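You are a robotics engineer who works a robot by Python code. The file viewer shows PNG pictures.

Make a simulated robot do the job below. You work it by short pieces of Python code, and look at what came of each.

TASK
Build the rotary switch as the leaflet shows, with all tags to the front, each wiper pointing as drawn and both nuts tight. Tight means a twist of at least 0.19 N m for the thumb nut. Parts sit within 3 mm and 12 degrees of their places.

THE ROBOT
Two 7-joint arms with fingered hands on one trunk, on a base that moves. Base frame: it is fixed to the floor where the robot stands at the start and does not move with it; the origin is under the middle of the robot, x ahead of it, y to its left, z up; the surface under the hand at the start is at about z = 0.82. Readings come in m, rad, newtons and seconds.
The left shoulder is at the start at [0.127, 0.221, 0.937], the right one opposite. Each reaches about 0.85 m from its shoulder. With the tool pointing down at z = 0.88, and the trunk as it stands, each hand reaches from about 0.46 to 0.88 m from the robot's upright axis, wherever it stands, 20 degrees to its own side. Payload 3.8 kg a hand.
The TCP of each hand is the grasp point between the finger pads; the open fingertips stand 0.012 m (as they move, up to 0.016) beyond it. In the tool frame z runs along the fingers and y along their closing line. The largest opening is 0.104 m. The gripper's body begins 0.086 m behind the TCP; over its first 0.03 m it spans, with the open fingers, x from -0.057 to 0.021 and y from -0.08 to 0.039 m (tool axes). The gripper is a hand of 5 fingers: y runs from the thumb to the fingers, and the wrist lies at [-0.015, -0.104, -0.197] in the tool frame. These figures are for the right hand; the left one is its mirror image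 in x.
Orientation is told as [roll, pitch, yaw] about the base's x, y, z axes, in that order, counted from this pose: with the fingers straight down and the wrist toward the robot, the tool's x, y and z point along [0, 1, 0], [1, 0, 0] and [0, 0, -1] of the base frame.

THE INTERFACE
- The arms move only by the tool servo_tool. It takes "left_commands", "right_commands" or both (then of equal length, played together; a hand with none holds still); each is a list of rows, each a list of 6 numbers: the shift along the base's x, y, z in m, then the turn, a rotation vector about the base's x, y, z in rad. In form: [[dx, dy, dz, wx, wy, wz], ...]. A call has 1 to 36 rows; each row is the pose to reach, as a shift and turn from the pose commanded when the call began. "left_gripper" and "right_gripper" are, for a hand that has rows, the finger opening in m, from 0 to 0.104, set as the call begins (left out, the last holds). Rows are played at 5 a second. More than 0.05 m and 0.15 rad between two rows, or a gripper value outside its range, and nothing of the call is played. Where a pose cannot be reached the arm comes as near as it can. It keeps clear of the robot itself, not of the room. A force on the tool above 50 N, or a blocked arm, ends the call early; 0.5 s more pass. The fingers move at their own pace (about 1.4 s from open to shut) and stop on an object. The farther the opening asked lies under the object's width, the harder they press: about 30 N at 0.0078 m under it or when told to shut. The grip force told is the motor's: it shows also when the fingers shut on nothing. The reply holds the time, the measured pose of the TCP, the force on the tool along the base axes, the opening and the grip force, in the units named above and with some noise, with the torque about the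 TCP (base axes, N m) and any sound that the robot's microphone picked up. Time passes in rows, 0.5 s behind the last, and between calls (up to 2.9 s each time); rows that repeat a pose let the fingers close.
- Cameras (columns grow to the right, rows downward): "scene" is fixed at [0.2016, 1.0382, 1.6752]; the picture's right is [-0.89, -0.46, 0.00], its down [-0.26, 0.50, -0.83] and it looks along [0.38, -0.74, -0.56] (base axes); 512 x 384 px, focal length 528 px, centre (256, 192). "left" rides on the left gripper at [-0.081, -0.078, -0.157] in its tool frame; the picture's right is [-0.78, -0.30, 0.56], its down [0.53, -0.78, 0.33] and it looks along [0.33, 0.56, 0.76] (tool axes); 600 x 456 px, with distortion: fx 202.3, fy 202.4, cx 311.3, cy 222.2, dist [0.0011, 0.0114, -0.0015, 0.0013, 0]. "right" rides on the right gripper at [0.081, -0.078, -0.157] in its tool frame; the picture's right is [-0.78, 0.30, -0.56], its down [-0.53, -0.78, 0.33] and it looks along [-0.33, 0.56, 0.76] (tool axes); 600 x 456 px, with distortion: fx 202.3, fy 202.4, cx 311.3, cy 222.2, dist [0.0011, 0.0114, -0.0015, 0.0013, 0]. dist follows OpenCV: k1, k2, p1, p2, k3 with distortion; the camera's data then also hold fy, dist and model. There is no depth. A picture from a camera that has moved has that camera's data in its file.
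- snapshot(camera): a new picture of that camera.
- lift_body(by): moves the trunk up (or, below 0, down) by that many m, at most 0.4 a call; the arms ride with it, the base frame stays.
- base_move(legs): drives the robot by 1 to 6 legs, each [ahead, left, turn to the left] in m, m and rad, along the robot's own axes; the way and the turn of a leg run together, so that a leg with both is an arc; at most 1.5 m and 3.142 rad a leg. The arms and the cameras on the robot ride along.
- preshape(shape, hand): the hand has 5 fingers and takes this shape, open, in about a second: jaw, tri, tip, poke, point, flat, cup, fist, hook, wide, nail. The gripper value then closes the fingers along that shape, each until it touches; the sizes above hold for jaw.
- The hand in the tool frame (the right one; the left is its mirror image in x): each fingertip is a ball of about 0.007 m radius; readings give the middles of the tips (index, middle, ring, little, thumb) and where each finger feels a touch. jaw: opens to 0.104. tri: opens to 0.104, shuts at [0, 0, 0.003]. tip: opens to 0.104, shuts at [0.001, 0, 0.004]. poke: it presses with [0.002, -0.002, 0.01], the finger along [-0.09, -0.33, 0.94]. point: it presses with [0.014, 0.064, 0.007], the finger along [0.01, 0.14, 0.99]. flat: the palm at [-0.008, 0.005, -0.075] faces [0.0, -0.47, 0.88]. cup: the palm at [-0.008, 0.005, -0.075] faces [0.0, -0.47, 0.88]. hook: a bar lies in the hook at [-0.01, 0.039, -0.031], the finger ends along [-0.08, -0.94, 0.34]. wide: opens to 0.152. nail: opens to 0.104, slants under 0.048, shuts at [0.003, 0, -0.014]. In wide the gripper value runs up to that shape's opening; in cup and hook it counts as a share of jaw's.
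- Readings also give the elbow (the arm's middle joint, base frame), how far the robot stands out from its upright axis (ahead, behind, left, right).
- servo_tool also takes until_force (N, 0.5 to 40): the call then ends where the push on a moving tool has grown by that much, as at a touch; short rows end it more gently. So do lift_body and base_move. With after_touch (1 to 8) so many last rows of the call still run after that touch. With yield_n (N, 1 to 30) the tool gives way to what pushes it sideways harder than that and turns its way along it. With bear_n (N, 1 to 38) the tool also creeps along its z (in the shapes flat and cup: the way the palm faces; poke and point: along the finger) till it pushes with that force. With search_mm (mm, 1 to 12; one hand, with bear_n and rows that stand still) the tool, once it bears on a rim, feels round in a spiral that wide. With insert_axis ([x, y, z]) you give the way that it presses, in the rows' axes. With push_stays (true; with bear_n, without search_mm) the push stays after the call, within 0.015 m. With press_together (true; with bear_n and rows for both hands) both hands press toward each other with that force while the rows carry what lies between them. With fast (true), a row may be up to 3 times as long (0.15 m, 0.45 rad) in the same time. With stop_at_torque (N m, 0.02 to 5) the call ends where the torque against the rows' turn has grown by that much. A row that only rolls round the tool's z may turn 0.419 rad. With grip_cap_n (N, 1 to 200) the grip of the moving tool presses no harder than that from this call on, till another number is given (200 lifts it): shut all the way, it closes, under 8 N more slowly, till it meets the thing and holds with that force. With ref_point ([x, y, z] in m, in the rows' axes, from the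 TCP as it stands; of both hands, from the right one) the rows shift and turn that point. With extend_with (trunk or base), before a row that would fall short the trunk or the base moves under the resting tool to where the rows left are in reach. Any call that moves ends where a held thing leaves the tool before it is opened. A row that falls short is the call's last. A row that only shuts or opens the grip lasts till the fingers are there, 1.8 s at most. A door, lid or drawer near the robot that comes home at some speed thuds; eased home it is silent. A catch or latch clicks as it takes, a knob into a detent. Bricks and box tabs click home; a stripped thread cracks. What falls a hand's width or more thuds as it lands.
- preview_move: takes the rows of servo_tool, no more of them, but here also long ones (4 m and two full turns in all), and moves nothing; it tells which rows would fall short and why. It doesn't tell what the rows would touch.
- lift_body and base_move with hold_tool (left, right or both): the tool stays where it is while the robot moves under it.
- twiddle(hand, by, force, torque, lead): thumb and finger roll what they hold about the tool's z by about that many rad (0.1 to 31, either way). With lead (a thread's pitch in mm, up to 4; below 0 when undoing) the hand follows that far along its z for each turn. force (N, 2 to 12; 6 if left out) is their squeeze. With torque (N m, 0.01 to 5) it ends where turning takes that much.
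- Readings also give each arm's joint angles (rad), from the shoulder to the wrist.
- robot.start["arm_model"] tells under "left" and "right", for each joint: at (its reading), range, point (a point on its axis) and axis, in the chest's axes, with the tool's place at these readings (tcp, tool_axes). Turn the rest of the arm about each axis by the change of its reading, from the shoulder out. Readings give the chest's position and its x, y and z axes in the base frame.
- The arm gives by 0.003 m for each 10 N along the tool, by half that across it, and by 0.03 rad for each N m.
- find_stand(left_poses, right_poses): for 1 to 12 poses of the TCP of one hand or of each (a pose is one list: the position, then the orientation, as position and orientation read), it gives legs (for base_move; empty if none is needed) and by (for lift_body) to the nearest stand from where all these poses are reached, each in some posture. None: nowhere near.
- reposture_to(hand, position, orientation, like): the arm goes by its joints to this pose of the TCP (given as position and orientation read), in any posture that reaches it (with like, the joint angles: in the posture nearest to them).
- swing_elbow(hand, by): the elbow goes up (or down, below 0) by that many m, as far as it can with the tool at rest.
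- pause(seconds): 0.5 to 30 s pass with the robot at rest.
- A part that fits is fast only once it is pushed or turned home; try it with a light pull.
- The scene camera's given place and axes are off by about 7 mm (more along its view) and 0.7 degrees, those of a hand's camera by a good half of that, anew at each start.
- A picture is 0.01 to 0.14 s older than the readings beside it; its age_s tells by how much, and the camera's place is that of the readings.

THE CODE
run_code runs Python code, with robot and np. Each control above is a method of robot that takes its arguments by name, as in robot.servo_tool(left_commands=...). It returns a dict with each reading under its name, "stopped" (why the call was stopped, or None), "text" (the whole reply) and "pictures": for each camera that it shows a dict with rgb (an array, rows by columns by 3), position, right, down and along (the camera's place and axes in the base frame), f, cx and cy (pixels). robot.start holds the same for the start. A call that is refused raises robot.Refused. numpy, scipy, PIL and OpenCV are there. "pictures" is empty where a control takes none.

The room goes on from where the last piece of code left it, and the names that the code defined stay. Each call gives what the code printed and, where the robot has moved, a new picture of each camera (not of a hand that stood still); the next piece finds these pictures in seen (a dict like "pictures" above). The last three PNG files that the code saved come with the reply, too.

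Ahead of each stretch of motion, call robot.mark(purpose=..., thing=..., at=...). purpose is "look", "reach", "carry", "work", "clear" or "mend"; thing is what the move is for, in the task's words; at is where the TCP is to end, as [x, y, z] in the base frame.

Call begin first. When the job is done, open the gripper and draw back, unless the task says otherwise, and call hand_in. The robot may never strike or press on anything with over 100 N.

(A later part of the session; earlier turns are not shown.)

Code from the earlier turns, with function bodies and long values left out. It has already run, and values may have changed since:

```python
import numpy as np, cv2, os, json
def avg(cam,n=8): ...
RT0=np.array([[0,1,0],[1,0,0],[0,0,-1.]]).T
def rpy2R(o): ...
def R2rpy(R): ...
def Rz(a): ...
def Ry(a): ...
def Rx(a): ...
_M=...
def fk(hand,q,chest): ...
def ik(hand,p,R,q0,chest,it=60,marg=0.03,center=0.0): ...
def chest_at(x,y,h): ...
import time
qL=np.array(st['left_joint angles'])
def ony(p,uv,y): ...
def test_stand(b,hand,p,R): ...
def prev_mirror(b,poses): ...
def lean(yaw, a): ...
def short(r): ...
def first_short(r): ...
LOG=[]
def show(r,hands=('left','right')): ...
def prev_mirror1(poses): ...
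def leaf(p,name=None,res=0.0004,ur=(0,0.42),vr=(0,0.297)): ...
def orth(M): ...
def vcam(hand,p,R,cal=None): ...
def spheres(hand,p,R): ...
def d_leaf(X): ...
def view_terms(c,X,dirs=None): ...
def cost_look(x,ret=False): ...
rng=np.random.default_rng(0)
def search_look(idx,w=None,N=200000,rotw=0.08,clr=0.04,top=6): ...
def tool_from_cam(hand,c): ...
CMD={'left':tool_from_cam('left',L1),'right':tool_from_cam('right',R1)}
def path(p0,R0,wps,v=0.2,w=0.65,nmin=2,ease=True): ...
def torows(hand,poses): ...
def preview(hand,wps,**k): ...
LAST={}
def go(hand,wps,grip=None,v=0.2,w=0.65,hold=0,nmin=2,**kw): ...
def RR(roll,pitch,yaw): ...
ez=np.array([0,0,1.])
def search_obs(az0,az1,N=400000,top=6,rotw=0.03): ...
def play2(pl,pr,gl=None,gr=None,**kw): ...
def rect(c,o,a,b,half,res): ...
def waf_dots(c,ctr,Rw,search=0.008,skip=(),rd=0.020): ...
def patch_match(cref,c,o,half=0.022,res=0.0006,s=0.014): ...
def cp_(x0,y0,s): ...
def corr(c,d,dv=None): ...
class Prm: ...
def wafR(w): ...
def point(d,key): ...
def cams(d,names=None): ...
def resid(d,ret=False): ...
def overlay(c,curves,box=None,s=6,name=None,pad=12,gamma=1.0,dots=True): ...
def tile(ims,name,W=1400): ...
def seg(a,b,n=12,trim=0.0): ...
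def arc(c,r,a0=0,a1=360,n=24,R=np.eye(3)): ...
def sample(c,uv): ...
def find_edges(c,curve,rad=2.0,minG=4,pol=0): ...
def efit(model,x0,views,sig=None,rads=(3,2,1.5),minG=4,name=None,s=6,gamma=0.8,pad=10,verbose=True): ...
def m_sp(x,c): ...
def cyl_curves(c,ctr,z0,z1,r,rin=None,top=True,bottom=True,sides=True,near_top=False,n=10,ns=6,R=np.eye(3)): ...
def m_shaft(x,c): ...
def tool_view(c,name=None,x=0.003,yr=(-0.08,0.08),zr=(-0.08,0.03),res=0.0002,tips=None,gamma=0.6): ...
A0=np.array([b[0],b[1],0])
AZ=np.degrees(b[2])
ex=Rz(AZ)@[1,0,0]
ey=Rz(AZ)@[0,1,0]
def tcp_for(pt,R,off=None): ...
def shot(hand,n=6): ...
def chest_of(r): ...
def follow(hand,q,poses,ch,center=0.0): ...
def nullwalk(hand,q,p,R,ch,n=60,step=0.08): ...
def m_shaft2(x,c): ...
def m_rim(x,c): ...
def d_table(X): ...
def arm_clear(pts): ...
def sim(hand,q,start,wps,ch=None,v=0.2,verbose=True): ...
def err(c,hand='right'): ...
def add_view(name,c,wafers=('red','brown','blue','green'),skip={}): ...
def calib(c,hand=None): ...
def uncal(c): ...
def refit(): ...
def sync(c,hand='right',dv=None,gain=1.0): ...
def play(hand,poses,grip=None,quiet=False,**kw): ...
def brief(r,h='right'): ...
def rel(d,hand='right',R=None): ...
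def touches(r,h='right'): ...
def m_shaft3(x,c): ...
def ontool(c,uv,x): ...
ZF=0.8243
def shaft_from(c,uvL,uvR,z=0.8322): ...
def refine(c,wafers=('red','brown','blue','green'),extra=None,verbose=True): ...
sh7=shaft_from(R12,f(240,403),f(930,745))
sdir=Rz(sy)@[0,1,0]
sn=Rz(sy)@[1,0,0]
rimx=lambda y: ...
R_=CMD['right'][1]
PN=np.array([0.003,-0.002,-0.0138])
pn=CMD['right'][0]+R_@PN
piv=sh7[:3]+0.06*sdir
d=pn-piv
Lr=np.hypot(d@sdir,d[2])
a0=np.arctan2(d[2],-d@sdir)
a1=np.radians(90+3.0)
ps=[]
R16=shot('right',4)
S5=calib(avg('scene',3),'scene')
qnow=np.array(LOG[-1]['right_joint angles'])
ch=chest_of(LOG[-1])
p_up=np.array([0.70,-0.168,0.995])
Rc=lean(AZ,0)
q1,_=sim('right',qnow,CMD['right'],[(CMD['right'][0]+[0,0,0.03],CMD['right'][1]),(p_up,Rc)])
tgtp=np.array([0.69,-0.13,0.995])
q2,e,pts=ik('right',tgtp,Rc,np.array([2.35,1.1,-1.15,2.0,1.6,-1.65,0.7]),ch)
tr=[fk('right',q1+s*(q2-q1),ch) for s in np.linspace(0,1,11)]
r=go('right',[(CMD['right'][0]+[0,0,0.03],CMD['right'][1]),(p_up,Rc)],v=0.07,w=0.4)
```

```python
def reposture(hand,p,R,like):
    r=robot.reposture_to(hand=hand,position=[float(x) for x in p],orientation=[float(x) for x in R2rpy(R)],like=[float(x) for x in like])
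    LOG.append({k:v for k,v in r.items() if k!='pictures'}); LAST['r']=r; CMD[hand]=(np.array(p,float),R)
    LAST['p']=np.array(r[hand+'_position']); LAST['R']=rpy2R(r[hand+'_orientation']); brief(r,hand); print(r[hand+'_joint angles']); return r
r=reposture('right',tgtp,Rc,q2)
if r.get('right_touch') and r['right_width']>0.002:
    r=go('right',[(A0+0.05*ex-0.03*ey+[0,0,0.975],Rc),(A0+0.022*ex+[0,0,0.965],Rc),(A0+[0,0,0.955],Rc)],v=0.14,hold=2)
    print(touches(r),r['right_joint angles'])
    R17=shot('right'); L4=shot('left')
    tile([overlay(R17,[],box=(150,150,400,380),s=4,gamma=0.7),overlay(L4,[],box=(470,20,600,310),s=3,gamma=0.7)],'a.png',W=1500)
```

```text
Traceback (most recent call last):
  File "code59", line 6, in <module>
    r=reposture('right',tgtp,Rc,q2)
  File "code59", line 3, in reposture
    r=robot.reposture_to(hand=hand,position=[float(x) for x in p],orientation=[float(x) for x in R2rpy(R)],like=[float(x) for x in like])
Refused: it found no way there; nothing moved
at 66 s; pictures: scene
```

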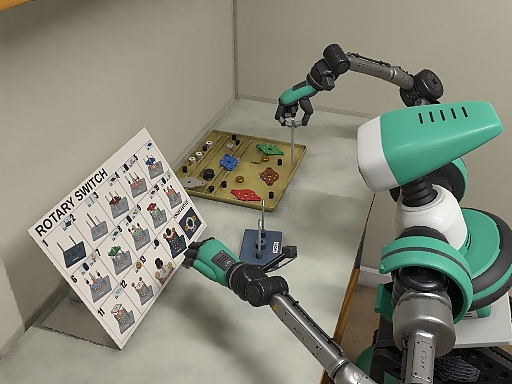

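```python
qnow=np.array(LOG[-1]['right_joint angles']); ch=chest_of(LOG[-1]); st0=CMD['right']
def fastfollow(q,start,wps,ch,hand='right'):
    cl=1;mg=9;em=0; rg=_M[hand][5]; mx=0
    for p,R in path(*start,wps,v=0.12,w=0.5,ease=False):
        qn,e,pts=ik(hand,p,R,q,ch,it=4,marg=0.0); mx=max(mx,np.abs(qn-q).max()); q=qn; cl=min(cl,arm_clear(pts)); mg=min(mg,np.minimum(q-rg[:,0],rg[:,1]-q).min()); em=max(em,e)
    return q,cl,mg,em,pts,mx
t0=time.time(); res=[]
for y in (-0.22,-0.27,-0.32):
  for x in (0.64,0.70,0.76):
    for z in (0.96,1.02):
      for yw in (20,55,90):
        for a in (0,12):
            wp=(np.array([x,y,z]),lean(yw,a)); q,cl,mg,em,pts,mx=fastfollow(qnow,st0,[wp],ch)
            res.append((q[1],x,y,z,yw,a,q,cl,pts[3]))
res.sort(key=lambda x:x[0])
for x in res[:30]: print(x[1:6],x[6].round(2),round(x[7],3),x[8].round(2))
print(time.time()-t0)
```

```text
(0.64, -0.32, 0.96, 20, 12) [ 0.36  1.28  1.02  2.02  1.77 -1.87  0.3 ] 0.05 [ 0.39 -0.48  0.88]
(0.64, -0.32, 0.96, 20, 0) [ 0.38  1.32  1.01  2.12  1.66 -1.89  0.25] 0.053 [ 0.39 -0.48  0.89]
(0.64, -0.27, 0.96, 20, 12) [ 0.34  1.35  0.98  2.13  1.81 -1.76  0.43] 0.058 [ 0.39 -0.48  0.89]
(0.64, -0.32, 0.96, 55, 0) [ 0.31  1.38  0.98  1.91  1.99 -1.84 -0.32] 0.064 [ 0.39 -0.48  0.9 ]
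(0.64, -0.27, 0.96, 20, 0) [ 0.36  1.42  0.96  2.2   1.71 -1.79  0.41] 0.068 [ 0.4  -0.48  0.91]
(0.64, -0.32, 0.96, 55, 12) [ 0.26  1.44  0.94  1.77  2.13 -1.85 -0.29] 0.072 [ 0.4  -0.48  0.92]
(0.64, -0.27, 0.96, 55, 0) [ 0.28  1.45  0.96  2.01  2.03 -1.72 -0.21] 0.074 [ 0.4  -0.48  0.92]
(0.7, -0.32, 0.96, 20, 12) [ 0.28  1.45  0.91  1.86  1.79 -1.67  0.21] 0.073 [ 0.4  -0.48  0.92]
(0.64, -0.22, 0.96, 20, 12) [ 0.32  1.45  0.94  2.2   1.85 -1.64  0.57] 0.075 [ 0.4  -0.48  0.92]
(0.7, -0.32, 0.96, 20, 0) [ 0.3   1.48  0.91  1.96  1.66 -1.69  0.19] 0.078 [ 0.4  -0.48  0.93]
(0.64, -0.32, 1.02, 20, 12) [ 0.41  1.48  1.02  1.87  1.88 -1.87  0.32] 0.083 [ 0.4  -0.48  0.93]
(0.64, -0.27, 0.96, 55, 12) [ 0.23  1.49  0.93  1.89  2.17 -1.73 -0.19] 0.08 [ 0.4  -0.48  0.93]
(0.7, -0.27, 0.96, 20, 12) [ 0.25  1.52  0.89  1.96  1.82 -1.57  0.34] 0.084 [ 0.4  -0.48  0.94]
(0.64, -0.32, 1.02, 20, 0) [ 0.43  1.52  1.01  1.96  1.78 -1.89  0.27] 0.093 [ 0.4  -0.48  0.95]
(0.64, -0.22, 0.96, 55, 0) [ 0.24  1.54  0.95  2.09  2.06 -1.58 -0.11] 0.091 [ 0.4  -0.48  0.95]
(0.64, -0.27, 1.02, 20, 12) [ 0.38  1.54  0.99  1.97  1.93 -1.76  0.44] 0.096 [ 0.4  -0.48  0.95]
(0.64, -0.22, 0.96, 20, 0) [ 0.34  1.55  0.92  2.26  1.76 -1.67  0.56] 0.095 [ 0.4  -0.48  0.95]
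(0.7, -0.32, 0.96, 55, 0) [ 0.2   1.57  0.9   1.73  2.03 -1.67 -0.45] 0.093 [ 0.4  -0.48  0.95]
(0.64, -0.32, 0.96, 90, 0) [ 0.18  1.57  0.92  1.69  2.31 -1.92 -0.91] 0.093 [ 0.4  -0.48  0.95]
(0.64, -0.22, 0.96, 55, 12) [ 0.18  1.57  0.92  1.97  2.21 -1.59 -0.1 ] 0.094 [ 0.4  -0.48  0.95]
(0.7, -0.27, 0.96, 20, 0) [ 0.27  1.57  0.88  2.04  1.7  -1.6   0.34] 0.096 [ 0.4  -0.48  0.96]
(0.64, -0.32, 1.02, 55, 0) [ 0.33  1.57  1.    1.75  2.1  -1.85 -0.32] 0.101 [ 0.4  -0.48  0.96]
(0.64, -0.27, 1.02, 20, 0) [ 0.4   1.61  0.98  2.04  1.84 -1.79  0.4 ] 0.112 [ 0.4  -0.48  0.97]
(0.7, -0.22, 0.96, 20, 12) [ 0.21  1.62  0.87  2.03  1.85 -1.46  0.47] 0.104 [ 0.41 -0.48  0.97]
(0.64, -0.27, 0.96, 90, 0) [ 0.14  1.62  0.93  1.8   2.36 -1.79 -0.83] 0.102 [ 0.41 -0.48  0.97]
(0.64, -0.32, 1.02, 55, 12) [ 0.27  1.62  0.97  1.62  2.24 -1.87 -0.28] 0.109 [ 0.4  -0.48  0.97]
(0.7, -0.27, 0.96, 55, 0) [ 0.16  1.62  0.9   1.83  2.06 -1.56 -0.35] 0.104 [ 0.41 -0.48  0.97]
(0.64, -0.27, 1.02, 55, 0) [ 0.29  1.63  1.    1.85  2.14 -1.74 -0.21] 0.113 [ 0.4  -0.48  0.97]
(0.7, -0.32, 1.02, 20, 12) [ 0.3   1.63  0.93  1.71  1.9  -1.69  0.21] 0.111 [ 0.4  -0.48  0.97]
(0.64, -0.22, 1.02, 20, 12) [ 0.35  1.64  0.98  2.04  1.97 -1.65  0.56] 0.115 [ 0.4  -0.48  0.98]
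2.368880271911621
at 66 s; pictures: none, as the robot has not moved
```

```python
for P1 in ([0.62,-0.27,0.95],[0.60,-0.22,0.95],[0.60,-0.17,0.95],[0.58,-0.17,0.95],[0.63,-0.3,0.96]):
    wp=(np.array(P1),lean(20,0)); q,cl,mg,em,pts,mx=fastfollow(qnow,st0,[wp],ch); print(P1,q.round(2),round(cl,3),round(mg,2),pts[3].round(2))
    NW=nullwalk('right',q,*wp,ch,n=40)
    for qq,pts in NW[::6]:
        q3,cl,mg,em,p3,mx=fastfollow(qq,wp,[(A0+0.05*ex-0.03*ey+[0,0,0.975],Rc),(A0+[0,0,0.95],Rc)],ch)
        print('     ',qq.round(2),pts[3].round(2),round(arm_clear(pts),3),'->',q3.round(2),'cl %.3f mg %.2f err %.3f step %.2f'%(cl,mg,em,mx))
```

```text
[0.62, -0.27, 0.95] [ 0.38  1.34  0.99  2.28  1.71 -1.85  0.43] 0.055 0.15 [ 0.39 -0.48  0.89]
      [ 0.78  1.23  0.66  2.28  1.64 -1.99  0.45] [ 0.43 -0.46  0.87] 0.013 -> [-0.23  2.57  1.32  1.94  1.74 -1.23  1.39] cl 0.056 mg 0.00 err 0.100 step 0.37
      [ 0.44  1.33  0.94  2.28  1.7  -1.87  0.43] [ 0.4  -0.48  0.89] 0.051 -> [-0.23  2.57  1.32  1.94  1.74 -1.23  1.39] cl 0.078 mg 0.00 err 0.100 step 0.37
      [ 0.03  1.37  1.31  2.28  1.75 -1.78  0.42] [ 0.38 -0.48  0.91] 0.078 -> [-0.3   2.57  1.39  1.91  1.7  -1.3   1.4 ] cl 0.089 mg 0.00 err 0.109 step 0.29
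      [-0.32  1.38  1.63  2.28  1.79 -1.72  0.41] [ 0.36 -0.49  0.92] 0.097 -> [-0.43  2.57  1.51  1.92  1.62 -1.41  1.41] cl 0.096 mg 0.00 err 0.098 step 0.13
      [-0.67  1.36  1.95  2.28  1.83 -1.66  0.39] [ 0.35 -0.49  0.93] 0.115 -> [-0.73  2.57  1.83  1.95  1.44 -1.62  1.4 ] cl 0.097 mg 0.00 err 0.099 step 0.25
      [-1.02  1.32  2.26  2.28  1.87 -1.58  0.37] [ 0.33 -0.49  0.95] 0.115 -> [-0.69  2.57  1.79  1.92  1.46 -1.6   1.41] cl 0.079 mg 0.00 err 0.108 step 0.38
[0.6, -0.22, 0.95] [ 0.39  1.44  0.98  2.38  1.79 -1.78  0.62] 0.073 0.13 [ 0.4  -0.48  0.92]
      [ 1.06  1.24  0.39  2.38  1.69 -1.99  0.66] [ 0.45 -0.46  0.88] 0.01 -> [ 2.09  0.18 -1.01  1.85  1.12 -1.99  1.25] cl 0.040 mg 0.00 err 0.000 step 0.50
      [ 0.73  1.39  0.66  2.38  1.76 -1.85  0.63] [ 0.41 -0.48  0.91] 0.053 -> [-0.51  2.57  1.61  1.93  1.57 -1.45  1.41] cl 0.112 mg 0.00 err 0.091 step 0.38
      [ 0.33  1.44  1.03  2.38  1.8  -1.77  0.62] [ 0.39 -0.48  0.92] 0.075 -> [-0.51  2.57  1.61  1.93  1.57 -1.45  1.41] cl 0.109 mg 0.00 err 0.091 step 0.38
      [-0.01  1.46  1.36  2.38  1.82 -1.73  0.61] [ 0.38 -0.48  0.93] 0.088 -> [-0.44  2.57  1.52  1.92  1.62 -1.41  1.41] cl 0.105 mg 0.00 err 0.097 step 0.21
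      [-0.36  1.46  1.7   2.38  1.84 -1.7   0.6 ] [ 0.38 -0.49  0.94] 0.098 -> [-0.6   2.57  1.71  1.9   1.51 -1.54  1.41] cl 0.102 mg 0.00 err 0.108 step 0.14
      [-0.7   1.45  2.03  2.38  1.86 -1.66  0.59] [ 0.37 -0.49  0.94] 0.11 -> [-0.52  2.57  1.62  1.92  1.56 -1.46  1.41] cl 0.098 mg 0.00 err 0.095 step 0.21
      [-1.05  1.41  2.35  2.38  1.88 -1.61  0.57] [ 0.35 -0.49  0.95] 0.115 -> [-0.44  2.57  1.53  1.93  1.61 -1.41  1.41] cl 0.078 mg 0.00 err 0.094 step 0.38
[0.6, -0.17, 0.95] [ 0.36  1.62  0.95  2.42  1.84 -1.62  0.77] 0.113 0.1 [ 0.4  -0.48  0.97]
      [-1.1   1.64  2.43  2.42  1.81 -1.69  0.79] [ 0.42 -0.48  0.96] 0.092 -> [-0.65  2.57  1.75  1.91  1.49 -1.57  1.41] cl 0.076 mg 0.00 err 0.109 step 0.38
      [-0.76  1.62  2.09  2.42  1.82 -1.67  0.78] [ 0.41 -0.48  0.96] 0.098 -> [-0.56  2.57  1.67  1.9   1.53 -1.5   1.41] cl 0.097 mg 0.00 err 0.104 step 0.27
      [-0.43  1.62  1.75  2.42  1.83 -1.65  0.78] [ 0.41 -0.48  0.97] 0.103 -> [-0.59  2.57  1.7   1.9   1.52 -1.53  1.41] cl 0.110 mg 0.00 err 0.107 step 0.16
      [-0.09  1.62  1.41  2.42  1.83 -1.64  0.77] [ 0.4  -0.48  0.97] 0.107 -> [-0.33  2.57  1.41  1.9   1.68 -1.33  1.41] cl 0.114 mg 0.00 err 0.109 step 0.20
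      [ 0.25  1.62  1.06  2.42  1.84 -1.63  0.77] [ 0.4  -0.48  0.97] 0.111 -> [-0.31  2.57  1.4   1.9   1.69 -1.32  1.4 ] cl 0.114 mg 0.00 err 0.109 step 0.38
      [ 0.64  1.64  0.67  2.42  1.86 -1.6   0.76] [ 0.39 -0.48  0.98] 0.115 -> [-0.31  2.57  1.4   1.9   1.69 -1.32  1.4 ] cl 0.114 mg 0.00 err 0.109 step 0.38
      [ 0.96  1.7   0.33  2.42  1.89 -1.54  0.74] [ 0.38 -0.48  0.99] 0.115 -> [-0.31  2.57  1.4   1.9   1.69 -1.32  1.4 ] cl 0.114 mg 0.00 err 0.109 step 0.38
      [ 1.16  1.93  0.08  2.42  2.01 -1.34  0.66] [ 0.33 -0.47  1.03] 0.115 -> [-0.31  2.57  1.4   1.9   1.69 -1.32  1.4 ] cl 0.114 mg 0.00 err 0.109 step 0.38
      [ 1.18  2.24 -0.01  2.42  2.21 -1.1   0.51] [ 0.27 -0.44  1.09] 0.115 -> [-0.31  2.57  1.4   1.9   1.69 -1.32  1.4 ] cl 0.114 mg 0.00 err 0.109 step 0.38
      [ 1.16  2.53 -0.07  2.42  2.47 -0.91  0.3 ] [ 0.22 -0.39  1.13] 0.115 -> [-0.31  2.57  1.4   1.9   1.69 -1.32  1.4 ] cl 0.114 mg 0.00 err 0.109 step 0.38
[0.58, -0.17, 0.95] [ 0.39  1.59  0.98  2.46  1.88 -1.67  0.8 ] 0.108 0.05 [ 0.4  -0.48  0.97]
      [-1.13  1.6   2.51  2.46  1.87 -1.7   0.81] [ 0.41 -0.48  0.96] 0.097 -> [-0.51  2.57  1.62  1.93  1.57 -1.45  1.41] cl 0.073 mg 0.00 err 0.094 step 0.36
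      [-0.79  1.59  2.17  2.46  1.87 -1.69  0.81] [ 0.4  -0.48  0.96] 0.101 -> [-0.52  2.57  1.63  1.92  1.56 -1.47  1.41] cl 0.096 mg 0.00 err 0.098 step 0.28
      [-0.45  1.59  1.83  2.46  1.88 -1.68  0.81] [ 0.4  -0.48  0.96] 0.103 -> [-0.55  2.57  1.66  1.91  1.54 -1.49  1.41] cl 0.111 mg 0.00 err 0.103 step 0.17
      [-0.11  1.59  1.49  2.46  1.88 -1.68  0.8 ] [ 0.4  -0.48  0.96] 0.105 -> [-0.44  2.57  1.53  1.93  1.61 -1.41  1.41] cl 0.114 mg 0.00 err 0.094 step 0.16
      [ 0.22  1.59  1.15  2.46  1.88 -1.67  0.8 ] [ 0.4  -0.48  0.97] 0.107 -> [-0.44  2.57  1.52  1.92  1.61 -1.41  1.41] cl 0.114 mg 0.00 err 0.096 step 0.36
      [ 0.62  1.6   0.75  2.46  1.89 -1.66  0.8 ] [ 0.4  -0.48  0.97] 0.11 -> [-0.44  2.57  1.52  1.92  1.61 -1.41  1.41] cl 0.114 mg 0.00 err 0.096 step 0.36
      [ 0.96  1.62  0.41  2.46  1.9  -1.64  0.79] [ 0.39 -0.48  0.97] 0.115 -> [-0.44  2.57  1.52  1.92  1.61 -1.41  1.41] cl 0.114 mg 0.00 err 0.096 step 0.36
      [ 1.24  1.74  0.1   2.46  1.95 -1.53  0.75] [ 0.36 -0.48  0.99] 0.115 -> [-0.44  2.57  1.52  1.92  1.61 -1.41  1.41] cl 0.114 mg 0.00 err 0.096 step 0.39
      [ 1.29  2.05 -0.01  2.46  2.12 -1.28  0.62] [ 0.29 -0.47  1.05] 0.115 -> [-0.44  2.57  1.52  1.92  1.61 -1.41  1.41] cl 0.114 mg 0.00 err 0.096 step 0.36
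      [ 1.27  2.36 -0.06  2.46  2.34 -1.06  0.44] [ 0.23 -0.42  1.1 ] 0.115 -> [-0.44  2.57  1.52  1.92  1.61 -1.41  1.41] cl 0.114 mg 0.00 err 0.096 step 0.36
[0.63, -0.3, 0.96] [ 0.38  1.33  1.01  2.18  1.69 -1.89  0.33] 0.055 0.12 [ 0.39 -0.48  0.89]
      [ 0.73  1.25  0.72  2.18  1.62 -2.    0.34] [ 0.42 -0.47  0.87] 0.02 -> [-0.56  2.57  1.67  1.9   1.53 -1.5   1.41] cl 0.048 mg 0.00 err 0.104 step 0.36
      [ 0.32  1.34  1.06  2.18  1.7  -1.87  0.33] [ 0.39 -0.48  0.89] 0.059 -> [-0.56  2.57  1.67  1.9   1.53 -1.5   1.41] cl 0.075 mg 0.00 err 0.104 step 0.36
      [-0.03  1.37  1.37  2.18  1.75 -1.8   0.32] [ 0.37 -0.49  0.91] 0.082 -> [-0.57  2.57  1.67  1.9   1.53 -1.51  1.41] cl 0.087 mg 0.00 err 0.105 step 0.36
      [-0.38  1.37  1.69  2.18  1.78 -1.74  0.3 ] [ 0.36 -0.49  0.92] 0.101 -> [-0.5   2.57  1.6   1.94  1.58 -1.44  1.41] cl 0.098 mg 0.00 err 0.087 step 0.12
      [-0.73  1.35  2.    2.18  1.83 -1.67  0.29] [ 0.34 -0.49  0.93] 0.115 -> [-0.37  2.57  1.45  1.9   1.66 -1.37  1.41] cl 0.095 mg 0.00 err 0.107 step 0.37
      [-1.09  1.29  2.3   2.18  1.89 -1.58  0.26] [ 0.32 -0.49  0.95] 0.115 -> [-0.37  2.57  1.45  1.9   1.66 -1.37  1.41] cl 0.074 mg 0.00 err 0.107 step 0.37
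at 66 s; pictures: none, as the robot has not moved
```

```python
cands=[]
for tg in ([0.70,-0.15,1.03],[0.70,-0.12,1.06],[0.72,-0.10,1.03],[0.72,-0.168,1.08],[0.68,-0.05,1.04],[0.75,-0.12,1.04]):
    tg=np.array(tg); q2,e,pts=ik('right',tg,Rc,np.array([2.5,1.1,-1.3,2.0,1.6,-1.65,0.7]),ch)
    for qq,pts in nullwalk('right',q2,tg,Rc,ch)[::5]:
        if not(2.3<qq[0]<2.85) or qq[5]<-1.93: continue
        tr=[fk('right',qnow+s*(qq-qnow),ch) for s in np.linspace(0,1,21)]
        tilt=max(np.degrees(np.arccos(min(1,-x[1][2,2]))) for x in tr); P_=np.array([x[0] for x in tr]); dev=np.linalg.norm(P_-seg(st0[0],tg,21),axis=1).max()
        cands.append((tg,qq,tilt,dev,P_[:,2].min(),min(arm_clear(x[2]) for x in tr)))
for c_ in cands: print(c_[0],c_[1].round(2),np.round(c_[2:],3))
done=False
for c_ in sorted([c_ for c_ in cands if c_[2]<22],key=lambda c_:-c_[5]+0.002*c_[2]):
    try:
        r=reposture('right',c_[0],Rc,c_[1]); done=True; print('took',c_[0],c_[1].round(2)); break
    except robot.Refused as e: print('refused',c_[0],c_[1].round(2),e)
```

```text
[ 0.7  -0.15  1.03] [ 2.49  1.15 -1.2   1.93  1.68 -1.74  0.65] [16.923  0.101  0.988  0.066]
[ 0.7  -0.15  1.03] [ 2.79  1.17 -1.55  1.93  1.77 -1.63  0.63] [18.935  0.095  0.988  0.075]
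[ 0.7  -0.12  1.06] [ 2.45  0.98 -1.08  1.83  1.63 -1.84  0.7 ] [20.72   0.119  0.994  0.049]
[ 0.7  -0.12  1.06] [ 2.73  1.03 -1.42  1.83  1.75 -1.7   0.68] [22.703  0.108  0.994  0.063]
[ 0.72 -0.1   1.03] [ 2.48  0.99 -1.23  1.86  1.62 -1.71  0.72] [21.447  0.119  0.981  0.049]
[ 0.72 -0.1   1.03] [ 2.77  1.01 -1.57  1.86  1.74 -1.58  0.7 ] [23.958  0.108  0.983  0.06 ]
[ 0.72  -0.168  1.08 ] [ 2.47  1.02 -1.07  1.7   1.62 -1.87  0.53] [19.256  0.119  0.994  0.055]
[ 0.72  -0.168  1.08 ] [ 2.75  1.07 -1.42  1.7   1.74 -1.74  0.52] [21.21   0.11   0.994  0.067]
[ 0.68 -0.05  1.04] [ 2.44  0.84 -1.11  1.9   1.61 -1.82  0.9 ] [24.896  0.128  0.984  0.035]
[ 0.68 -0.05  1.04] [ 2.72  0.9  -1.43  1.9   1.74 -1.65  0.88] [27.106  0.115  0.99   0.05 ]
[ 0.75 -0.12  1.04] [ 2.48  0.98 -1.24  1.74  1.6  -1.71  0.61] [21.6    0.125  0.981  0.048]
[ 0.75 -0.12  1.04] [ 2.75  1.   -1.59  1.74  1.73 -1.57  0.59] [24.255  0.113  0.982  0.058]
refused [ 0.7  -0.15  1.03] [ 2.79  1.17 -1.55  1.93  1.77 -1.63  0.63] it found no way there; nothing moved
refused [ 0.7  -0.15  1.03] [ 2.49  1.15 -1.2   1.93  1.68 -1.74  0.65] it found no way there; nothing moved
refused [ 0.72  -0.168  1.08 ] [ 2.75  1.07 -1.42  1.7   1.74 -1.74  0.52] it found no way there; nothing moved
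refused [ 0.72  -0.168  1.08 ] [ 2.47  1.02 -1.07  1.7   1.62 -1.87  0.53] it found no way there; nothing moved
refused [ 0.7  -0.12  1.06] [ 2.45  0.98 -1.08  1.83  1.63 -1.84  0.7 ] it found no way there; nothing moved
refused [ 0.72 -0.1   1.03] [ 2.48  0.99 -1.23  1.86  1.62 -1.71  0.72] it found no way there; nothing moved
refused [ 0.75 -0.12  1.04] [ 2.48  0.98 -1.24  1.74  1.6  -1.71  0.61] it found no way there; nothing moved
at 66 s; pictures: scene
```

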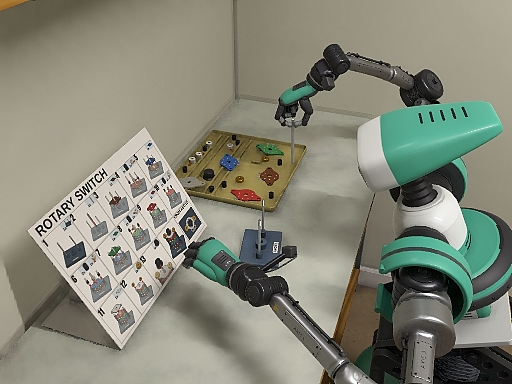

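```python
from scipy.optimize import differential_evolution
END=[(A0+0.05*ex-0.035*ey+[0,0,0.985],Rc)]
def wp_of(x): return [(np.array(x[i:i+3]),Rz(x[i+3])@Ry(x[i+5])@Rx(x[i+4])@RT0) for i in range(0,len(x),6)]
def evalp(x,ret=False):
    wps=wp_of(x)+END; q=qnow.copy(); rg=_M['right'][5]; cl=1;mg=9;em=0;mx=0; best=-9; tr=[]
    ps=path(*st0,wps,v=0.13,w=0.45,ease=False)
    for p,R in ps:
        qn,e,pts=ik('right',p,R,q,ch,it=3,marg=0.0); mx=max(mx,np.abs(qn-q).max()); q=qn; cl=min(cl,arm_clear(pts)); mg=min(mg,np.minimum(q-rg[:,0],rg[:,1]-q).min()); em=max(em,e)
        best=max(best,min(q[0],2.0)*min(1,(1.62-q[1])/0.3) if q[1]<1.62 else (1.62-q[1])); tr.append((p,q,pts[3],arm_clear(pts)))
    J=(2.0-best)*3+60*max(0,0.04-cl)+3*max(0,0.05-mg)+(5*em)+0.02*len(ps)+2*max(0,mx-0.3)
    return (J,len(ps),cl,mg,em,mx,tr) if ret else J
bnd=[(0.58,0.80),(-0.34,-0.12),(0.95,1.05),(-30,90),(-5,25),(-20,20), (0.58,0.85),(-0.25,0.03),(0.95,1.05),(-30,90),(-5,25),(-20,20)]
t0=time.time()
DE=differential_evolution(evalp,bnd,popsize=4,maxiter=200,seed=1,polish=False,callback=lambda x,convergence=0: time.time()-t0>100)
o=evalp(DE.x,True); print(DE.x.round(3),np.round(o[:6],3),DE.nit)
for t in o[6]: print(t[0].round(2),t[1].round(2),t[2].round(2),round(t[3],3))
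```

```text
[  0.606  -0.312   1.043 -25.612  -1.97  -10.058   0.701  -0.224   0.953  68.483  14.994  -9.012] [ 1.014 43.     0.059  0.     0.001  0.297] 18
[ 0.69 -0.19  1.  ] [ 0.27  1.86  0.91  2.07  1.82 -1.51  0.63] [ 0.41 -0.46  1.04] 0.115
[ 0.67 -0.21  1.01] [ 0.34  1.8   0.92  2.1   1.77 -1.61  0.69] [ 0.4  -0.47  1.02] 0.115
[ 0.66 -0.23  1.02] [ 0.4   1.75  0.93  2.13  1.73 -1.71  0.74] [ 0.4  -0.47  1.01] 0.115
[ 0.64 -0.25  1.02] [ 0.44  1.7   0.95  2.15  1.69 -1.81  0.78] [ 0.4  -0.48  1.  ] 0.115
[ 0.63 -0.27  1.03] [ 0.48  1.67  0.96  2.17  1.65 -1.89  0.82] [ 0.39 -0.48  0.99] 0.115
[ 0.62 -0.29  1.04] [ 0.51  1.65  0.98  2.18  1.61 -1.97  0.86] [ 0.39 -0.48  0.99] 0.115
[ 0.61 -0.3   1.04] [ 0.8   1.66  0.71  2.2   1.59 -2.01  0.9 ] [ 0.38 -0.48  0.99] 0.115
[ 0.61 -0.31  1.04] [ 1.09  1.71  0.41  2.21  1.59 -2.    0.96] [ 0.37 -0.48  0.99] 0.115
[ 0.61 -0.31  1.04] [ 1.14  1.76  0.36  2.22  1.58 -2.01  1.03] [ 0.36 -0.48  1.  ] 0.115
[ 0.61 -0.31  1.04] [ 1.17  1.74  0.33  2.22  1.58 -2.01  1.01] [ 0.36 -0.48  1.  ] 0.115
[ 0.61 -0.31  1.04] [ 1.28  1.68  0.25  2.21  1.58 -2.01  0.93] [ 0.37 -0.48  0.98] 0.115
[ 0.61 -0.31  1.04] [ 1.51  1.62  0.03  2.2   1.58 -2.01  0.86] [ 0.38 -0.48  0.97] 0.115
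[ 0.61 -0.31  1.04] [ 1.73  1.72 -0.24  2.19  1.67 -1.87  0.78] [ 0.35 -0.49  0.97] 0.115
[ 0.62 -0.31  1.03] [ 1.78  1.77 -0.33  2.17  1.74 -1.77  0.69] [ 0.34 -0.49  0.97] 0.115
[ 0.63 -0.3   1.03] [ 1.81  1.8  -0.41  2.15  1.79 -1.69  0.61] [ 0.33 -0.49  0.97] 0.115
[ 0.63 -0.3   1.02] [ 1.84  1.82 -0.47  2.13  1.84 -1.62  0.52] [ 0.33 -0.49  0.97] 0.115
[ 0.64 -0.3   1.01] [ 1.85  1.83 -0.53  2.11  1.88 -1.57  0.43] [ 0.33 -0.49  0.97] 0.115
[ 0.65 -0.29  1.01] [ 1.85  1.82 -0.58  2.09  1.93 -1.52  0.34] [ 0.33 -0.49  0.97] 0.115
[ 0.65 -0.29  1.  ] [ 1.86  1.81 -0.63  2.06  1.97 -1.49  0.26] [ 0.33 -0.49  0.97] 0.115
[ 0.66 -0.28  0.99] [ 1.85  1.79 -0.67  2.03  2.01 -1.46  0.17] [ 0.34 -0.49  0.97] 0.115
[ 0.67 -0.28  0.98] [ 1.85  1.76 -0.7   1.99  2.05 -1.45  0.08] [ 0.35 -0.49  0.96] 0.115
[ 0.67 -0.27  0.98] [ 1.84  1.73 -0.73  1.96  2.09 -1.44 -0.  ] [ 0.36 -0.49  0.96] 0.115
[ 0.68 -0.27  0.97] [ 1.83  1.69 -0.75  1.92  2.13 -1.44 -0.08] [ 0.37 -0.49  0.96] 0.115
[ 0.69 -0.26  0.97] [ 1.82  1.65 -0.76  1.88  2.16 -1.46 -0.16] [ 0.38 -0.48  0.96] 0.109
[ 0.69 -0.25  0.96] [ 1.81  1.6  -0.78  1.83  2.19 -1.48 -0.23] [ 0.4  -0.48  0.95] 0.098
[ 0.7  -0.25  0.96] [ 1.8   1.55 -0.78  1.79  2.22 -1.5  -0.3 ] [ 0.41 -0.48  0.95] 0.087
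[ 0.7  -0.24  0.95] [ 1.79  1.5  -0.79  1.75  2.24 -1.54 -0.36] [ 0.43 -0.47  0.95] 0.077
[ 0.7  -0.23  0.95] [ 1.79  1.44 -0.79  1.7   2.27 -1.58 -0.41] [ 0.44 -0.47  0.94] 0.067
[ 0.7  -0.22  0.95] [ 1.8   1.4  -0.79  1.68  2.28 -1.61 -0.44] [ 0.45 -0.46  0.94] 0.061
[ 0.7  -0.21  0.95] [ 1.8   1.4  -0.8   1.73  2.24 -1.56 -0.37] [ 0.45 -0.46  0.94] 0.062
[ 0.7  -0.2   0.95] [ 1.82  1.4  -0.8   1.79  2.19 -1.52 -0.27] [ 0.45 -0.46  0.94] 0.063
[ 0.7  -0.18  0.95] [ 1.84  1.39 -0.8   1.84  2.12 -1.49 -0.17] [ 0.45 -0.46  0.94] 0.062
[ 0.7  -0.16  0.95] [ 1.86  1.35 -0.81  1.9   2.05 -1.46 -0.05] [ 0.46 -0.46  0.94] 0.06
[ 0.7  -0.14  0.96] [ 1.89  1.3  -0.82  1.94  1.96 -1.45  0.09] [ 0.48 -0.45  0.95] 0.059
[ 0.7  -0.12  0.96] [ 1.93  1.24 -0.84  1.98  1.87 -1.46  0.23] [ 0.49 -0.44  0.95] 0.061
[ 0.7  -0.09  0.96] [ 1.98  1.15 -0.87  2.01  1.78 -1.48  0.37] [ 0.51 -0.43  0.95] 0.065
[ 0.7  -0.06  0.96] [ 2.03  1.06 -0.91  2.02  1.68 -1.51  0.51] [ 0.53 -0.41  0.96] 0.071
[ 0.7  -0.03  0.96] [ 2.08  0.95 -0.96  2.01  1.6  -1.55  0.64] [ 0.55 -0.38  0.97] 0.081
[0.7  0.   0.97] [ 2.13  0.83 -1.01  1.99  1.52 -1.6   0.77] [ 0.57 -0.36  0.98] 0.085
[0.7  0.03 0.97] [ 2.18  0.71 -1.06  1.94  1.46 -1.64  0.88] [ 0.59 -0.32  0.99] 0.09
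[0.7  0.07 0.98] [ 2.24  0.58 -1.11  1.87  1.4  -1.68  0.97] [ 0.6  -0.29  1.01] 0.093
[0.7  0.1  0.98] [ 2.28  0.45 -1.16  1.78  1.36 -1.72  1.05] [ 0.6  -0.25  1.02] 0.096
[0.69 0.13 0.98] [ 2.33  0.32 -1.2   1.66  1.33 -1.75  1.12] [ 0.6  -0.21  1.04] 0.1
at 66 s; pictures: none, as the robot has not moved
```

```python
def evalq(x,ret=False):
    o=evalp(x,True); J,n,cl,mg,em,mx,tr=o; q=tr[-1][1]
    J2=(0 if (q[0]>1.9 and q[1]<1) else 5+J)+60*max(0,0.05-cl)+200*max(0,em-0.001)+0.05*n+2*max(0,mx-0.3)+0.004*np.abs(x[[4,5,10,11]]).sum()+3*max(0,q[5]*-1-1.85)
    return o if ret else J2
lo=np.array([b[0] for b in bnd]); hi=np.array([b[1] for b in bnd]); lo[3]=-40; lo[4]=-15; hi[2]=1.1
x=DE.x.copy(); fx=evalq(x); t0=time.time(); sc_=(hi-lo)
while time.time()-t0<90:
    m=rng.random(12)<0.3; xn=np.clip(x+m*rng.normal(0,1,12)*sc_*rng.choice([0.03,0.1,0.2]),lo,hi); fn=evalq(xn)
    if fn<fx: x,fx=xn,fn
o=evalq(x,True); print(x.round(3),fx,np.round(o[:6],3))
for t in o[6]: print(t[0].round(2),t[1].round(2),t[2].round(2),round(t[3],3))
XB=x.copy()
ps=path(*st0,wp_of(XB)+END,v=0.13,w=0.45); print(len(ps))
print(robot.preview_move(right_commands=torows('right',ps[:36]))['text'][:400])
```

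```text
[  0.621  -0.303   1.001 -29.092  -0.084  -1.012   0.58   -0.179   0.96   -2.411   5.308  -0.012] 1.4256625735656168 [ 0.714 28.     0.065  0.     0.001  0.296]
[ 0.69 -0.2   1.  ] [ 0.27  1.83  0.9   2.05  1.8  -1.52  0.6 ] [ 0.41 -0.46  1.03] 0.115
[ 0.68 -0.23  1.  ] [ 0.32  1.75  0.89  2.07  1.75 -1.62  0.64] [ 0.41 -0.47  1.01] 0.115
[ 0.68 -0.25  1.  ] [ 0.36  1.7   0.9   2.09  1.69 -1.7   0.68] [ 0.4  -0.47  0.99] 0.115
[ 0.67 -0.27  1.  ] [ 0.39  1.66  0.9   2.1   1.65 -1.78  0.73] [ 0.4  -0.48  0.98] 0.115
[ 0.66 -0.28  1.  ] [ 0.41  1.63  0.91  2.12  1.61 -1.85  0.79] [ 0.4  -0.48  0.98] 0.115
[ 0.65 -0.29  1.  ] [ 0.42  1.61  0.92  2.15  1.58 -1.92  0.86] [ 0.4  -0.48  0.97] 0.112
[ 0.64 -0.3   1.  ] [ 0.44  1.61  0.93  2.17  1.55 -1.98  0.94] [ 0.4  -0.48  0.97] 0.112
[ 0.63 -0.3   1.  ] [ 0.73  1.63  0.64  2.19  1.55 -2.01  1.02] [ 0.39 -0.48  0.98] 0.115
[ 0.63 -0.3   1.  ] [ 1.01  1.7   0.34  2.21  1.58 -2.    1.11] [ 0.38 -0.48  0.99] 0.115
[ 0.62 -0.3   1.  ] [ 1.11  1.72  0.25  2.23  1.61 -2.01  1.15] [ 0.37 -0.48  0.99] 0.115
[ 0.61 -0.29  0.99] [ 1.31  1.67  0.09  2.27  1.64 -2.01  1.12] [ 0.37 -0.48  0.98] 0.115
[ 0.6  -0.27  0.98] [ 1.48  1.62 -0.04  2.33  1.69 -2.    1.14] [ 0.38 -0.48  0.97] 0.115
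[ 0.59 -0.24  0.97] [ 1.49  1.57 -0.04  2.4   1.73 -1.98  1.18] [ 0.4  -0.48  0.96] 0.104
[ 0.58 -0.21  0.96] [ 1.65  1.45 -0.19  2.45  1.74 -2.01  1.23] [ 0.43 -0.47  0.95] 0.077
[ 0.58 -0.18  0.96] [ 1.75  1.36 -0.29  2.47  1.75 -2.    1.26] [ 0.45 -0.46  0.95] 0.065
[ 0.58 -0.16  0.96] [ 1.93  1.27 -0.49  2.47  1.73 -2.01  1.32] [ 0.48 -0.45  0.96] 0.069
[ 0.58 -0.13  0.96] [ 2.07  1.19 -0.65  2.45  1.72 -2.    1.37] [ 0.5  -0.44  0.97] 0.081
[ 0.58 -0.11  0.96] [ 2.12  1.09 -0.72  2.43  1.69 -2.01  1.41] [ 0.52 -0.42  0.98] 0.089
[ 0.59 -0.08  0.96] [ 2.16  1.   -0.8   2.4   1.65 -2.    1.44] [ 0.54 -0.4   0.98] 0.092
[ 0.59 -0.06  0.96] [ 2.18  0.91 -0.85  2.37  1.61 -2.    1.45] [ 0.55 -0.38  0.99] 0.092
[ 0.6  -0.04  0.96] [ 2.19  0.82 -0.89  2.32  1.56 -2.    1.45] [ 0.57 -0.35  1.  ] 0.092
[ 0.61 -0.01  0.96] [ 2.2   0.74 -0.94  2.26  1.51 -1.99  1.43] [ 0.58 -0.33  1.  ] 0.093
[0.62 0.01 0.97] [ 2.21  0.66 -0.98  2.19  1.46 -1.97  1.41] [ 0.59 -0.31  1.  ] 0.093
[0.63 0.04 0.97] [ 2.22  0.59 -1.02  2.11  1.42 -1.95  1.37] [ 0.6  -0.29  1.01] 0.093
[0.64 0.06 0.97] [ 2.24  0.52 -1.06  2.02  1.38 -1.92  1.32] [ 0.6  -0.27  1.01] 0.093
[0.66 0.08 0.97] [ 2.25  0.44 -1.09  1.92  1.34 -1.88  1.26] [ 0.61 -0.25  1.02] 0.094
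[0.67 0.11 0.98] [ 2.26  0.37 -1.12  1.8   1.3  -1.85  1.19] [ 0.61 -0.23  1.02] 0.095
[0.69 0.13 0.98] [ 2.28  0.29 -1.14  1.66  1.27 -1.8   1.1 ] [ 0.61 -0.21  1.03] 0.096
30
right hand would fall short: row 27, 28, 29, 30 (row 27: joint 2 at its end (1 is at the shoulder); short by 0.014 m and 0.017 rad; another posture of the arm reaches the last pose; with extend_with the robot looks for a place from which the rows are in reach)
right fingertips at the last pose, as now bent (base frame): [[0.7, 0.14, 0.998], [0.695, 0.126, 1.041], [0.699, 0.109, 1.048], [0.702, 0.0
at 66 s; pictures: scene
```

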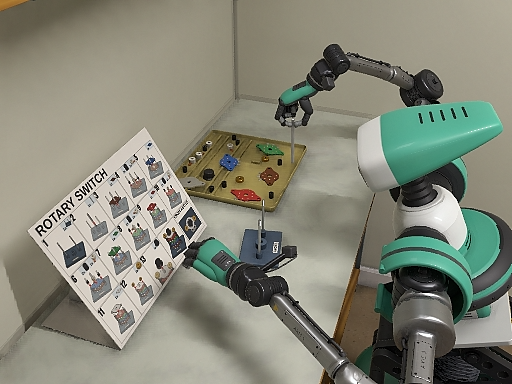

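```python
for P1,a,yw in (([0.66,-0.28,1.02],-8,10),([0.64,-0.28,1.04],-10,10),([0.64,-0.26,1.02],-12,20),([0.66,-0.30,1.04],-12,20),([0.68,-0.30,1.04],-5,20),([0.62,-0.24,1.02],-12,20)):
    wp=(np.array(P1),lean(yw,a)); q,cl,mg,em,pts,mx=fastfollow(qnow,st0,[wp],ch); print(P1,a,yw,q.round(2),round(cl,3),round(mg,2),pts[3].round(3))
    NW=nullwalk('right',q,*wp,ch,n=60)
    for qq,pts in NW[::5]:
        if qq[0]<q[0] or qq[1]>2.1: continue
        q3,cl,mg,em,p3,mx=fastfollow(qq,wp,END,ch)
        print('     ',qq.round(2),pts[3].round(3),round(arm_clear(pts),3),'->',q3.round(2),'cl %.3f mg %.2f err %.3f step %.2f'%(cl,mg,em,mx))
```

```text
[0.66, -0.28, 1.02] -8 10 [ 0.4   1.7   0.93  2.06  1.69 -1.8   0.5 ] 0.115 0.2 [ 0.398 -0.475  0.998]
      [ 0.56  1.73  0.76  2.06  1.7  -1.77  0.5 ] [ 0.392 -0.475  1.003] 0.115 -> [-0.43  2.57  1.51  1.76  1.64 -1.42  1.22] cl 0.115 mg 0.00 err 0.083 step 0.36
      [ 0.81  1.79  0.47  2.06  1.76 -1.7   0.48] [ 0.374 -0.475  1.018] 0.115 -> [-0.43  2.57  1.51  1.76  1.64 -1.42  1.22] cl 0.115 mg 0.00 err 0.083 step 0.36
      [ 1.    1.95  0.21  2.06  1.86 -1.56  0.45] [ 0.34  -0.468  1.047] 0.115 -> [-0.43  2.57  1.51  1.76  1.64 -1.42  1.22] cl 0.115 mg 0.00 err 0.083 step 0.36
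[0.64, -0.28, 1.04] -10 10 [ 0.44  1.74  0.96  2.05  1.72 -1.86  0.5 ] 0.115 0.14 [ 0.395 -0.473  1.01 ]
      [ 0.6   1.77  0.79  2.05  1.75 -1.83  0.5 ] [ 0.386 -0.473  1.016] 0.115 -> [-0.26  2.57  1.32  1.79  1.77 -1.27  1.21] cl 0.115 mg 0.00 err 0.084 step 0.39
      [ 0.85  1.84  0.5   2.05  1.81 -1.74  0.48] [ 0.364 -0.472  1.031] 0.115 -> [-0.26  2.57  1.32  1.79  1.77 -1.27  1.21] cl 0.115 mg 0.00 err 0.084 step 0.39
      [ 1.03  2.    0.25  2.05  1.91 -1.6   0.43] [ 0.327 -0.463  1.059] 0.115 -> [-0.26  2.57  1.32  1.79  1.77 -1.27  1.21] cl 0.115 mg 0.00 err 0.084 step 0.39
[0.64, -0.26, 1.02] -12 20 [ 0.42  1.7   0.97  2.13  1.75 -1.79  0.4 ] 0.115 0.22 [ 0.397 -0.476  0.997]
      [ 0.63  1.72  0.73  2.13  1.78 -1.75  0.39] [ 0.388 -0.476  1.003] 0.115 -> [-0.39  2.57  1.46  1.76  1.68 -1.39  1.22] cl 0.115 mg 0.00 err 0.087 step 0.33
      [ 0.88  1.8   0.45  2.13  1.83 -1.68  0.37] [ 0.369 -0.476  1.017] 0.115 -> [-0.39  2.57  1.46  1.76  1.68 -1.39  1.22] cl 0.115 mg 0.00 err 0.087 step 0.33
      [ 1.06  1.96  0.2   2.13  1.93 -1.53  0.33] [ 0.332 -0.469  1.046] 0.115 -> [-0.39  2.57  1.46  1.76  1.68 -1.39  1.22] cl 0.115 mg 0.00 err 0.087 step 0.33
[0.66, -0.3, 1.04] -12 20 [ 0.41  1.7   0.96  1.98  1.72 -1.81  0.25] 0.115 0.2 [ 0.397 -0.475  0.997]
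      [ 0.62  1.73  0.73  1.98  1.74 -1.77  0.24] [ 0.388 -0.476  1.004] 0.115 -> [-0.44  2.57  1.52  1.77  1.63 -1.42  1.22] cl 0.115 mg 0.00 err 0.081 step 0.36
      [ 0.87  1.8   0.44  1.98  1.8  -1.7   0.23] [ 0.37  -0.476  1.018] 0.115 -> [-0.44  2.57  1.52  1.77  1.63 -1.42  1.22] cl 0.115 mg 0.00 err 0.081 step 0.36
      [ 1.04  1.95  0.19  1.98  1.91 -1.55  0.18] [ 0.335 -0.469  1.046] 0.115 -> [-0.44  2.57  1.52  1.77  1.63 -1.42  1.22] cl 0.115 mg 0.00 err 0.081 step 0.36
[0.68, -0.3, 1.04] -5 20 [ 0.36  1.72  0.95  1.87  1.78 -1.74  0.24] 0.115 0.26 [ 0.4   -0.474  1.001]
      [ 0.57  1.75  0.72  1.87  1.81 -1.7   0.23] [ 0.391 -0.474  1.009] 0.115 -> [-0.35  2.57  1.42  1.75  1.7  -1.35  1.21] cl 0.115 mg 0.00 err 0.089 step 0.30
      [ 0.81  1.83  0.43  1.87  1.88 -1.62  0.21] [ 0.371 -0.473  1.026] 0.115 -> [-0.35  2.57  1.42  1.75  1.7  -1.35  1.21] cl 0.115 mg 0.00 err 0.089 step 0.30
      [ 0.96  1.99  0.17  1.87  2.01 -1.48  0.15] [ 0.338 -0.464  1.057] 0.115 -> [-0.35  2.57  1.42  1.75  1.7  -1.35  1.21] cl 0.115 mg 0.00 err 0.089 step 0.30
[0.62, -0.24, 1.02] -12 20 [ 0.43  1.72  0.99  2.18  1.81 -1.8   0.48] 0.115 0.21 [ 0.395 -0.474  1.005]
      [ 0.7   1.76  0.7   2.18  1.84 -1.74  0.47] [ 0.38  -0.475  1.014] 0.115 -> [-0.37  2.57  1.44  1.76  1.69 -1.37  1.22] cl 0.115 mg 0.00 err 0.088 step 0.31
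      [ 0.94  1.86  0.42  2.18  1.9  -1.65  0.44] [ 0.355 -0.473  1.031] 0.115 -> [-0.37  2.57  1.44  1.76  1.69 -1.37  1.22] cl 0.115 mg 0.00 err 0.088 step 0.31
      [ 1.1   2.04  0.19  2.18  2.02 -1.49  0.37] [ 0.312 -0.461  1.062] 0.115 -> [-0.37  2.57  1.44  1.76  1.69 -1.37  1.22] cl 0.115 mg 0.00 err 0.088 step 0.31
at 66 s; pictures: none, as the robot has not moved
```

```python
NW=nullwalk('right',qnow,*st0,ch,n=60)
for qq,pts in NW[::3]: print(qq.round(2),pts[3].round(3))
def eval2(x,q0,ret=False):
    wps=wp_of(x)+END; q=q0.copy(); rg=_M['right'][5]; cl=1;mg=9;em=0;mx=0; best=-9; tr=[]
    ps=path(*st0,wps,v=0.13,w=0.45,ease=False)
    for p,R in ps:
        qn,e,pts=ik('right',p,R,q,ch,it=3,marg=0.0); mx=max(mx,np.abs(qn-q).max()); q=qn; cl=min(cl,arm_clear(pts)); mg=min(mg,np.minimum(q-rg[:,0],rg[:,1]-q).min()); em=max(em,e)
        best=max(best,min(q[0],2.0)*min(1,(1.62-q[1])/0.3) if q[1]<1.62 else (1.62-q[1])); tr.append((p,q,pts[3],arm_clear(pts)))
    good=q[0]>1.9 and q[1]<1
    J=(0 if good else 4+(2.0-best)*3)+60*max(0,0.045-cl)+(20 if good else 0)*max(0,0.06-mg)+0.04*len(ps)+4*max(0,mx-0.2)+0.004*np.abs(x[4::6]).sum()+0.004*np.abs(x[5::6]).sum()
    return (J,len(ps),cl,mg,em,mx,tr) if ret else J
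qs=min(NW,key=lambda x:abs(x[0][1]-2.45)+(9 if x[0][0]<qnow[0] else 0)); print('after swing',qs[0].round(2),qs[1][3].round(3))
bnd=[(0.58,0.78),(-0.42,-0.15),(0.93,1.05),(-30,90),(-5,30),(-20,20), (0.58,0.85),(-0.25,0.03),(0.95,1.05),(-30,90),(-5,25),(-20,20)]
t0=time.time()
DE=differential_evolution(eval2,bnd,args=(qs[0],),popsize=4,maxiter=200,seed=2,polish=False,callback=lambda x,convergence=0: time.time()-t0>110)
o=eval2(DE.x,qs[0],True); print(DE.x.round(3),np.round(o[:6],3),DE.nit)
for t in o[6]: print(t[0].round(2),t[1].round(2),t[2].round(2),round(t[3],3))
```

```text
[-1.12  1.98  2.41  2.03  1.55 -1.83  0.63] [ 0.506 -0.429  0.96 ]
[-0.98  1.93  2.24  2.03  1.6  -1.76  0.63] [ 0.493 -0.437  0.974]
[-0.83  1.89  2.07  2.03  1.64 -1.71  0.62] [ 0.482 -0.442  0.985]
[-0.68  1.87  1.9   2.03  1.67 -1.66  0.62] [ 0.473 -0.445  0.995]
[-0.52  1.86  1.73  2.03  1.7  -1.62  0.61] [ 0.464 -0.448  1.005]
[-0.37  1.86  1.55  2.03  1.73 -1.58  0.61] [ 0.455 -0.45   1.014]
[-0.21  1.86  1.38  2.03  1.76 -1.54  0.6 ] [ 0.447 -0.451  1.023]
[-0.05  1.88  1.2   2.03  1.8  -1.5   0.59] [ 0.438 -0.451  1.032]
[ 0.1   1.9   1.03  2.03  1.83 -1.45  0.58] [ 0.428 -0.451  1.043]
[ 0.29  1.95  0.8   2.03  1.9  -1.38  0.56] [ 0.412 -0.449  1.061]
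[ 0.43  2.01  0.64  2.03  1.96 -1.31  0.53] [ 0.397 -0.445  1.077]
[ 0.54  2.1   0.49  2.03  2.03 -1.23  0.49] [ 0.38  -0.437  1.097]
[ 0.63  2.2   0.36  2.03  2.13 -1.14  0.44] [ 0.361 -0.424  1.119]
[ 0.69  2.32  0.25  2.03  2.25 -1.04  0.36] [ 0.342 -0.406  1.141]
[ 0.72  2.45  0.16  2.03  2.38 -0.96  0.27] [ 0.324 -0.384  1.162]
after swing [ 0.72  2.45  0.16  2.03  2.38 -0.96  0.27] [ 0.324 -0.384  1.162]
[  0.625  -0.217   0.931  45.718  -2.328 -11.686   0.635  -0.171   1.014  73.046  -0.425 -17.203] [ 1.057 23.     0.047  0.148  0.     0.203] 37
[ 0.68 -0.18  0.97] [ 0.89  2.33  0.02  2.16  2.32 -0.94  0.21] [ 0.3  -0.42  1.13] 0.115
[ 0.66 -0.2   0.96] [ 1.08  2.24 -0.15  2.25  2.28 -0.94  0.12] [ 0.29 -0.44  1.1 ] 0.115
[ 0.64 -0.21  0.94] [ 1.29  2.2  -0.34  2.32  2.27 -0.94  0.  ] [ 0.27 -0.45  1.06] 0.115
[ 0.63 -0.21  0.94] [ 1.45  2.19 -0.5   2.35  2.3  -0.95 -0.13] [ 0.25 -0.46  1.04] 0.115
[ 0.63 -0.22  0.93] [ 1.55  2.18 -0.61  2.37  2.34 -0.95 -0.27] [ 0.25 -0.46  1.02] 0.115
[ 0.63 -0.22  0.93] [ 1.6   2.15 -0.66  2.34  2.38 -0.98 -0.37] [ 0.25 -0.47  1.01] 0.115
[ 0.63 -0.21  0.95] [ 1.6   2.07 -0.64  2.27  2.43 -1.05 -0.43] [ 0.27 -0.48  1.01] 0.115
[ 0.63 -0.2   0.97] [ 1.58  1.98 -0.56  2.2   2.45 -1.13 -0.45] [ 0.3  -0.48  1.  ] 0.115
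[ 0.63 -0.19  0.99] [ 1.54  1.85 -0.45  2.12  2.45 -1.22 -0.44] [ 0.33 -0.48  0.99] 0.115
[ 0.63 -0.18  1.01] [ 1.47  1.69 -0.32  2.05  2.41 -1.31 -0.41] [ 0.37 -0.48  0.97] 0.115
[ 0.64 -0.17  1.01] [ 1.46  1.52 -0.24  2.01  2.33 -1.41 -0.36] [ 0.41 -0.48  0.95] 0.084
[ 0.64 -0.16  1.01] [ 1.52  1.42 -0.25  2.04  2.19 -1.45 -0.19] [ 0.44 -0.47  0.94] 0.063
[ 0.64 -0.14  1.01] [ 1.62  1.33 -0.31  2.07  2.07 -1.48 -0.04] [ 0.46 -0.46  0.93] 0.05
[ 0.65 -0.12  1.01] [ 1.72  1.25 -0.38  2.09  1.96 -1.52  0.11] [ 0.48 -0.45  0.93] 0.047
[ 0.65 -0.1   1.01] [ 1.81  1.16 -0.46  2.11  1.85 -1.56  0.26] [ 0.5  -0.43  0.94] 0.05
[ 0.65 -0.08  1.01] [ 1.89  1.07 -0.55  2.11  1.75 -1.6   0.39] [ 0.53 -0.41  0.94] 0.057
[ 0.66 -0.06  1.01] [ 1.96  0.97 -0.64  2.11  1.65 -1.65  0.52] [ 0.55 -0.39  0.95] 0.066
[ 0.66 -0.03  1.01] [ 2.03  0.87 -0.72  2.08  1.56 -1.69  0.64] [ 0.57 -0.37  0.96] 0.077
[0.67 0.   1.01] [ 2.08  0.76 -0.81  2.04  1.48 -1.73  0.76] [ 0.58 -0.34  0.98] 0.083
[0.67 0.03 1.  ] [ 2.13  0.65 -0.89  1.98  1.41 -1.77  0.86] [ 0.59 -0.31  0.99] 0.087
[0.68 0.06 1.  ] [ 2.18  0.53 -0.97  1.9   1.34 -1.79  0.95] [ 0.6  -0.28  1.  ] 0.09
[0.69 0.1  0.99] [ 2.22  0.41 -1.04  1.79  1.29 -1.82  1.03] [ 0.61 -0.24  1.01] 0.092
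[0.69 0.13 0.98] [ 2.25  0.28 -1.11  1.66  1.24 -1.83  1.09] [ 0.61 -0.2   1.02] 0.094
at 66 s; pictures: none, as the robot has not moved
```

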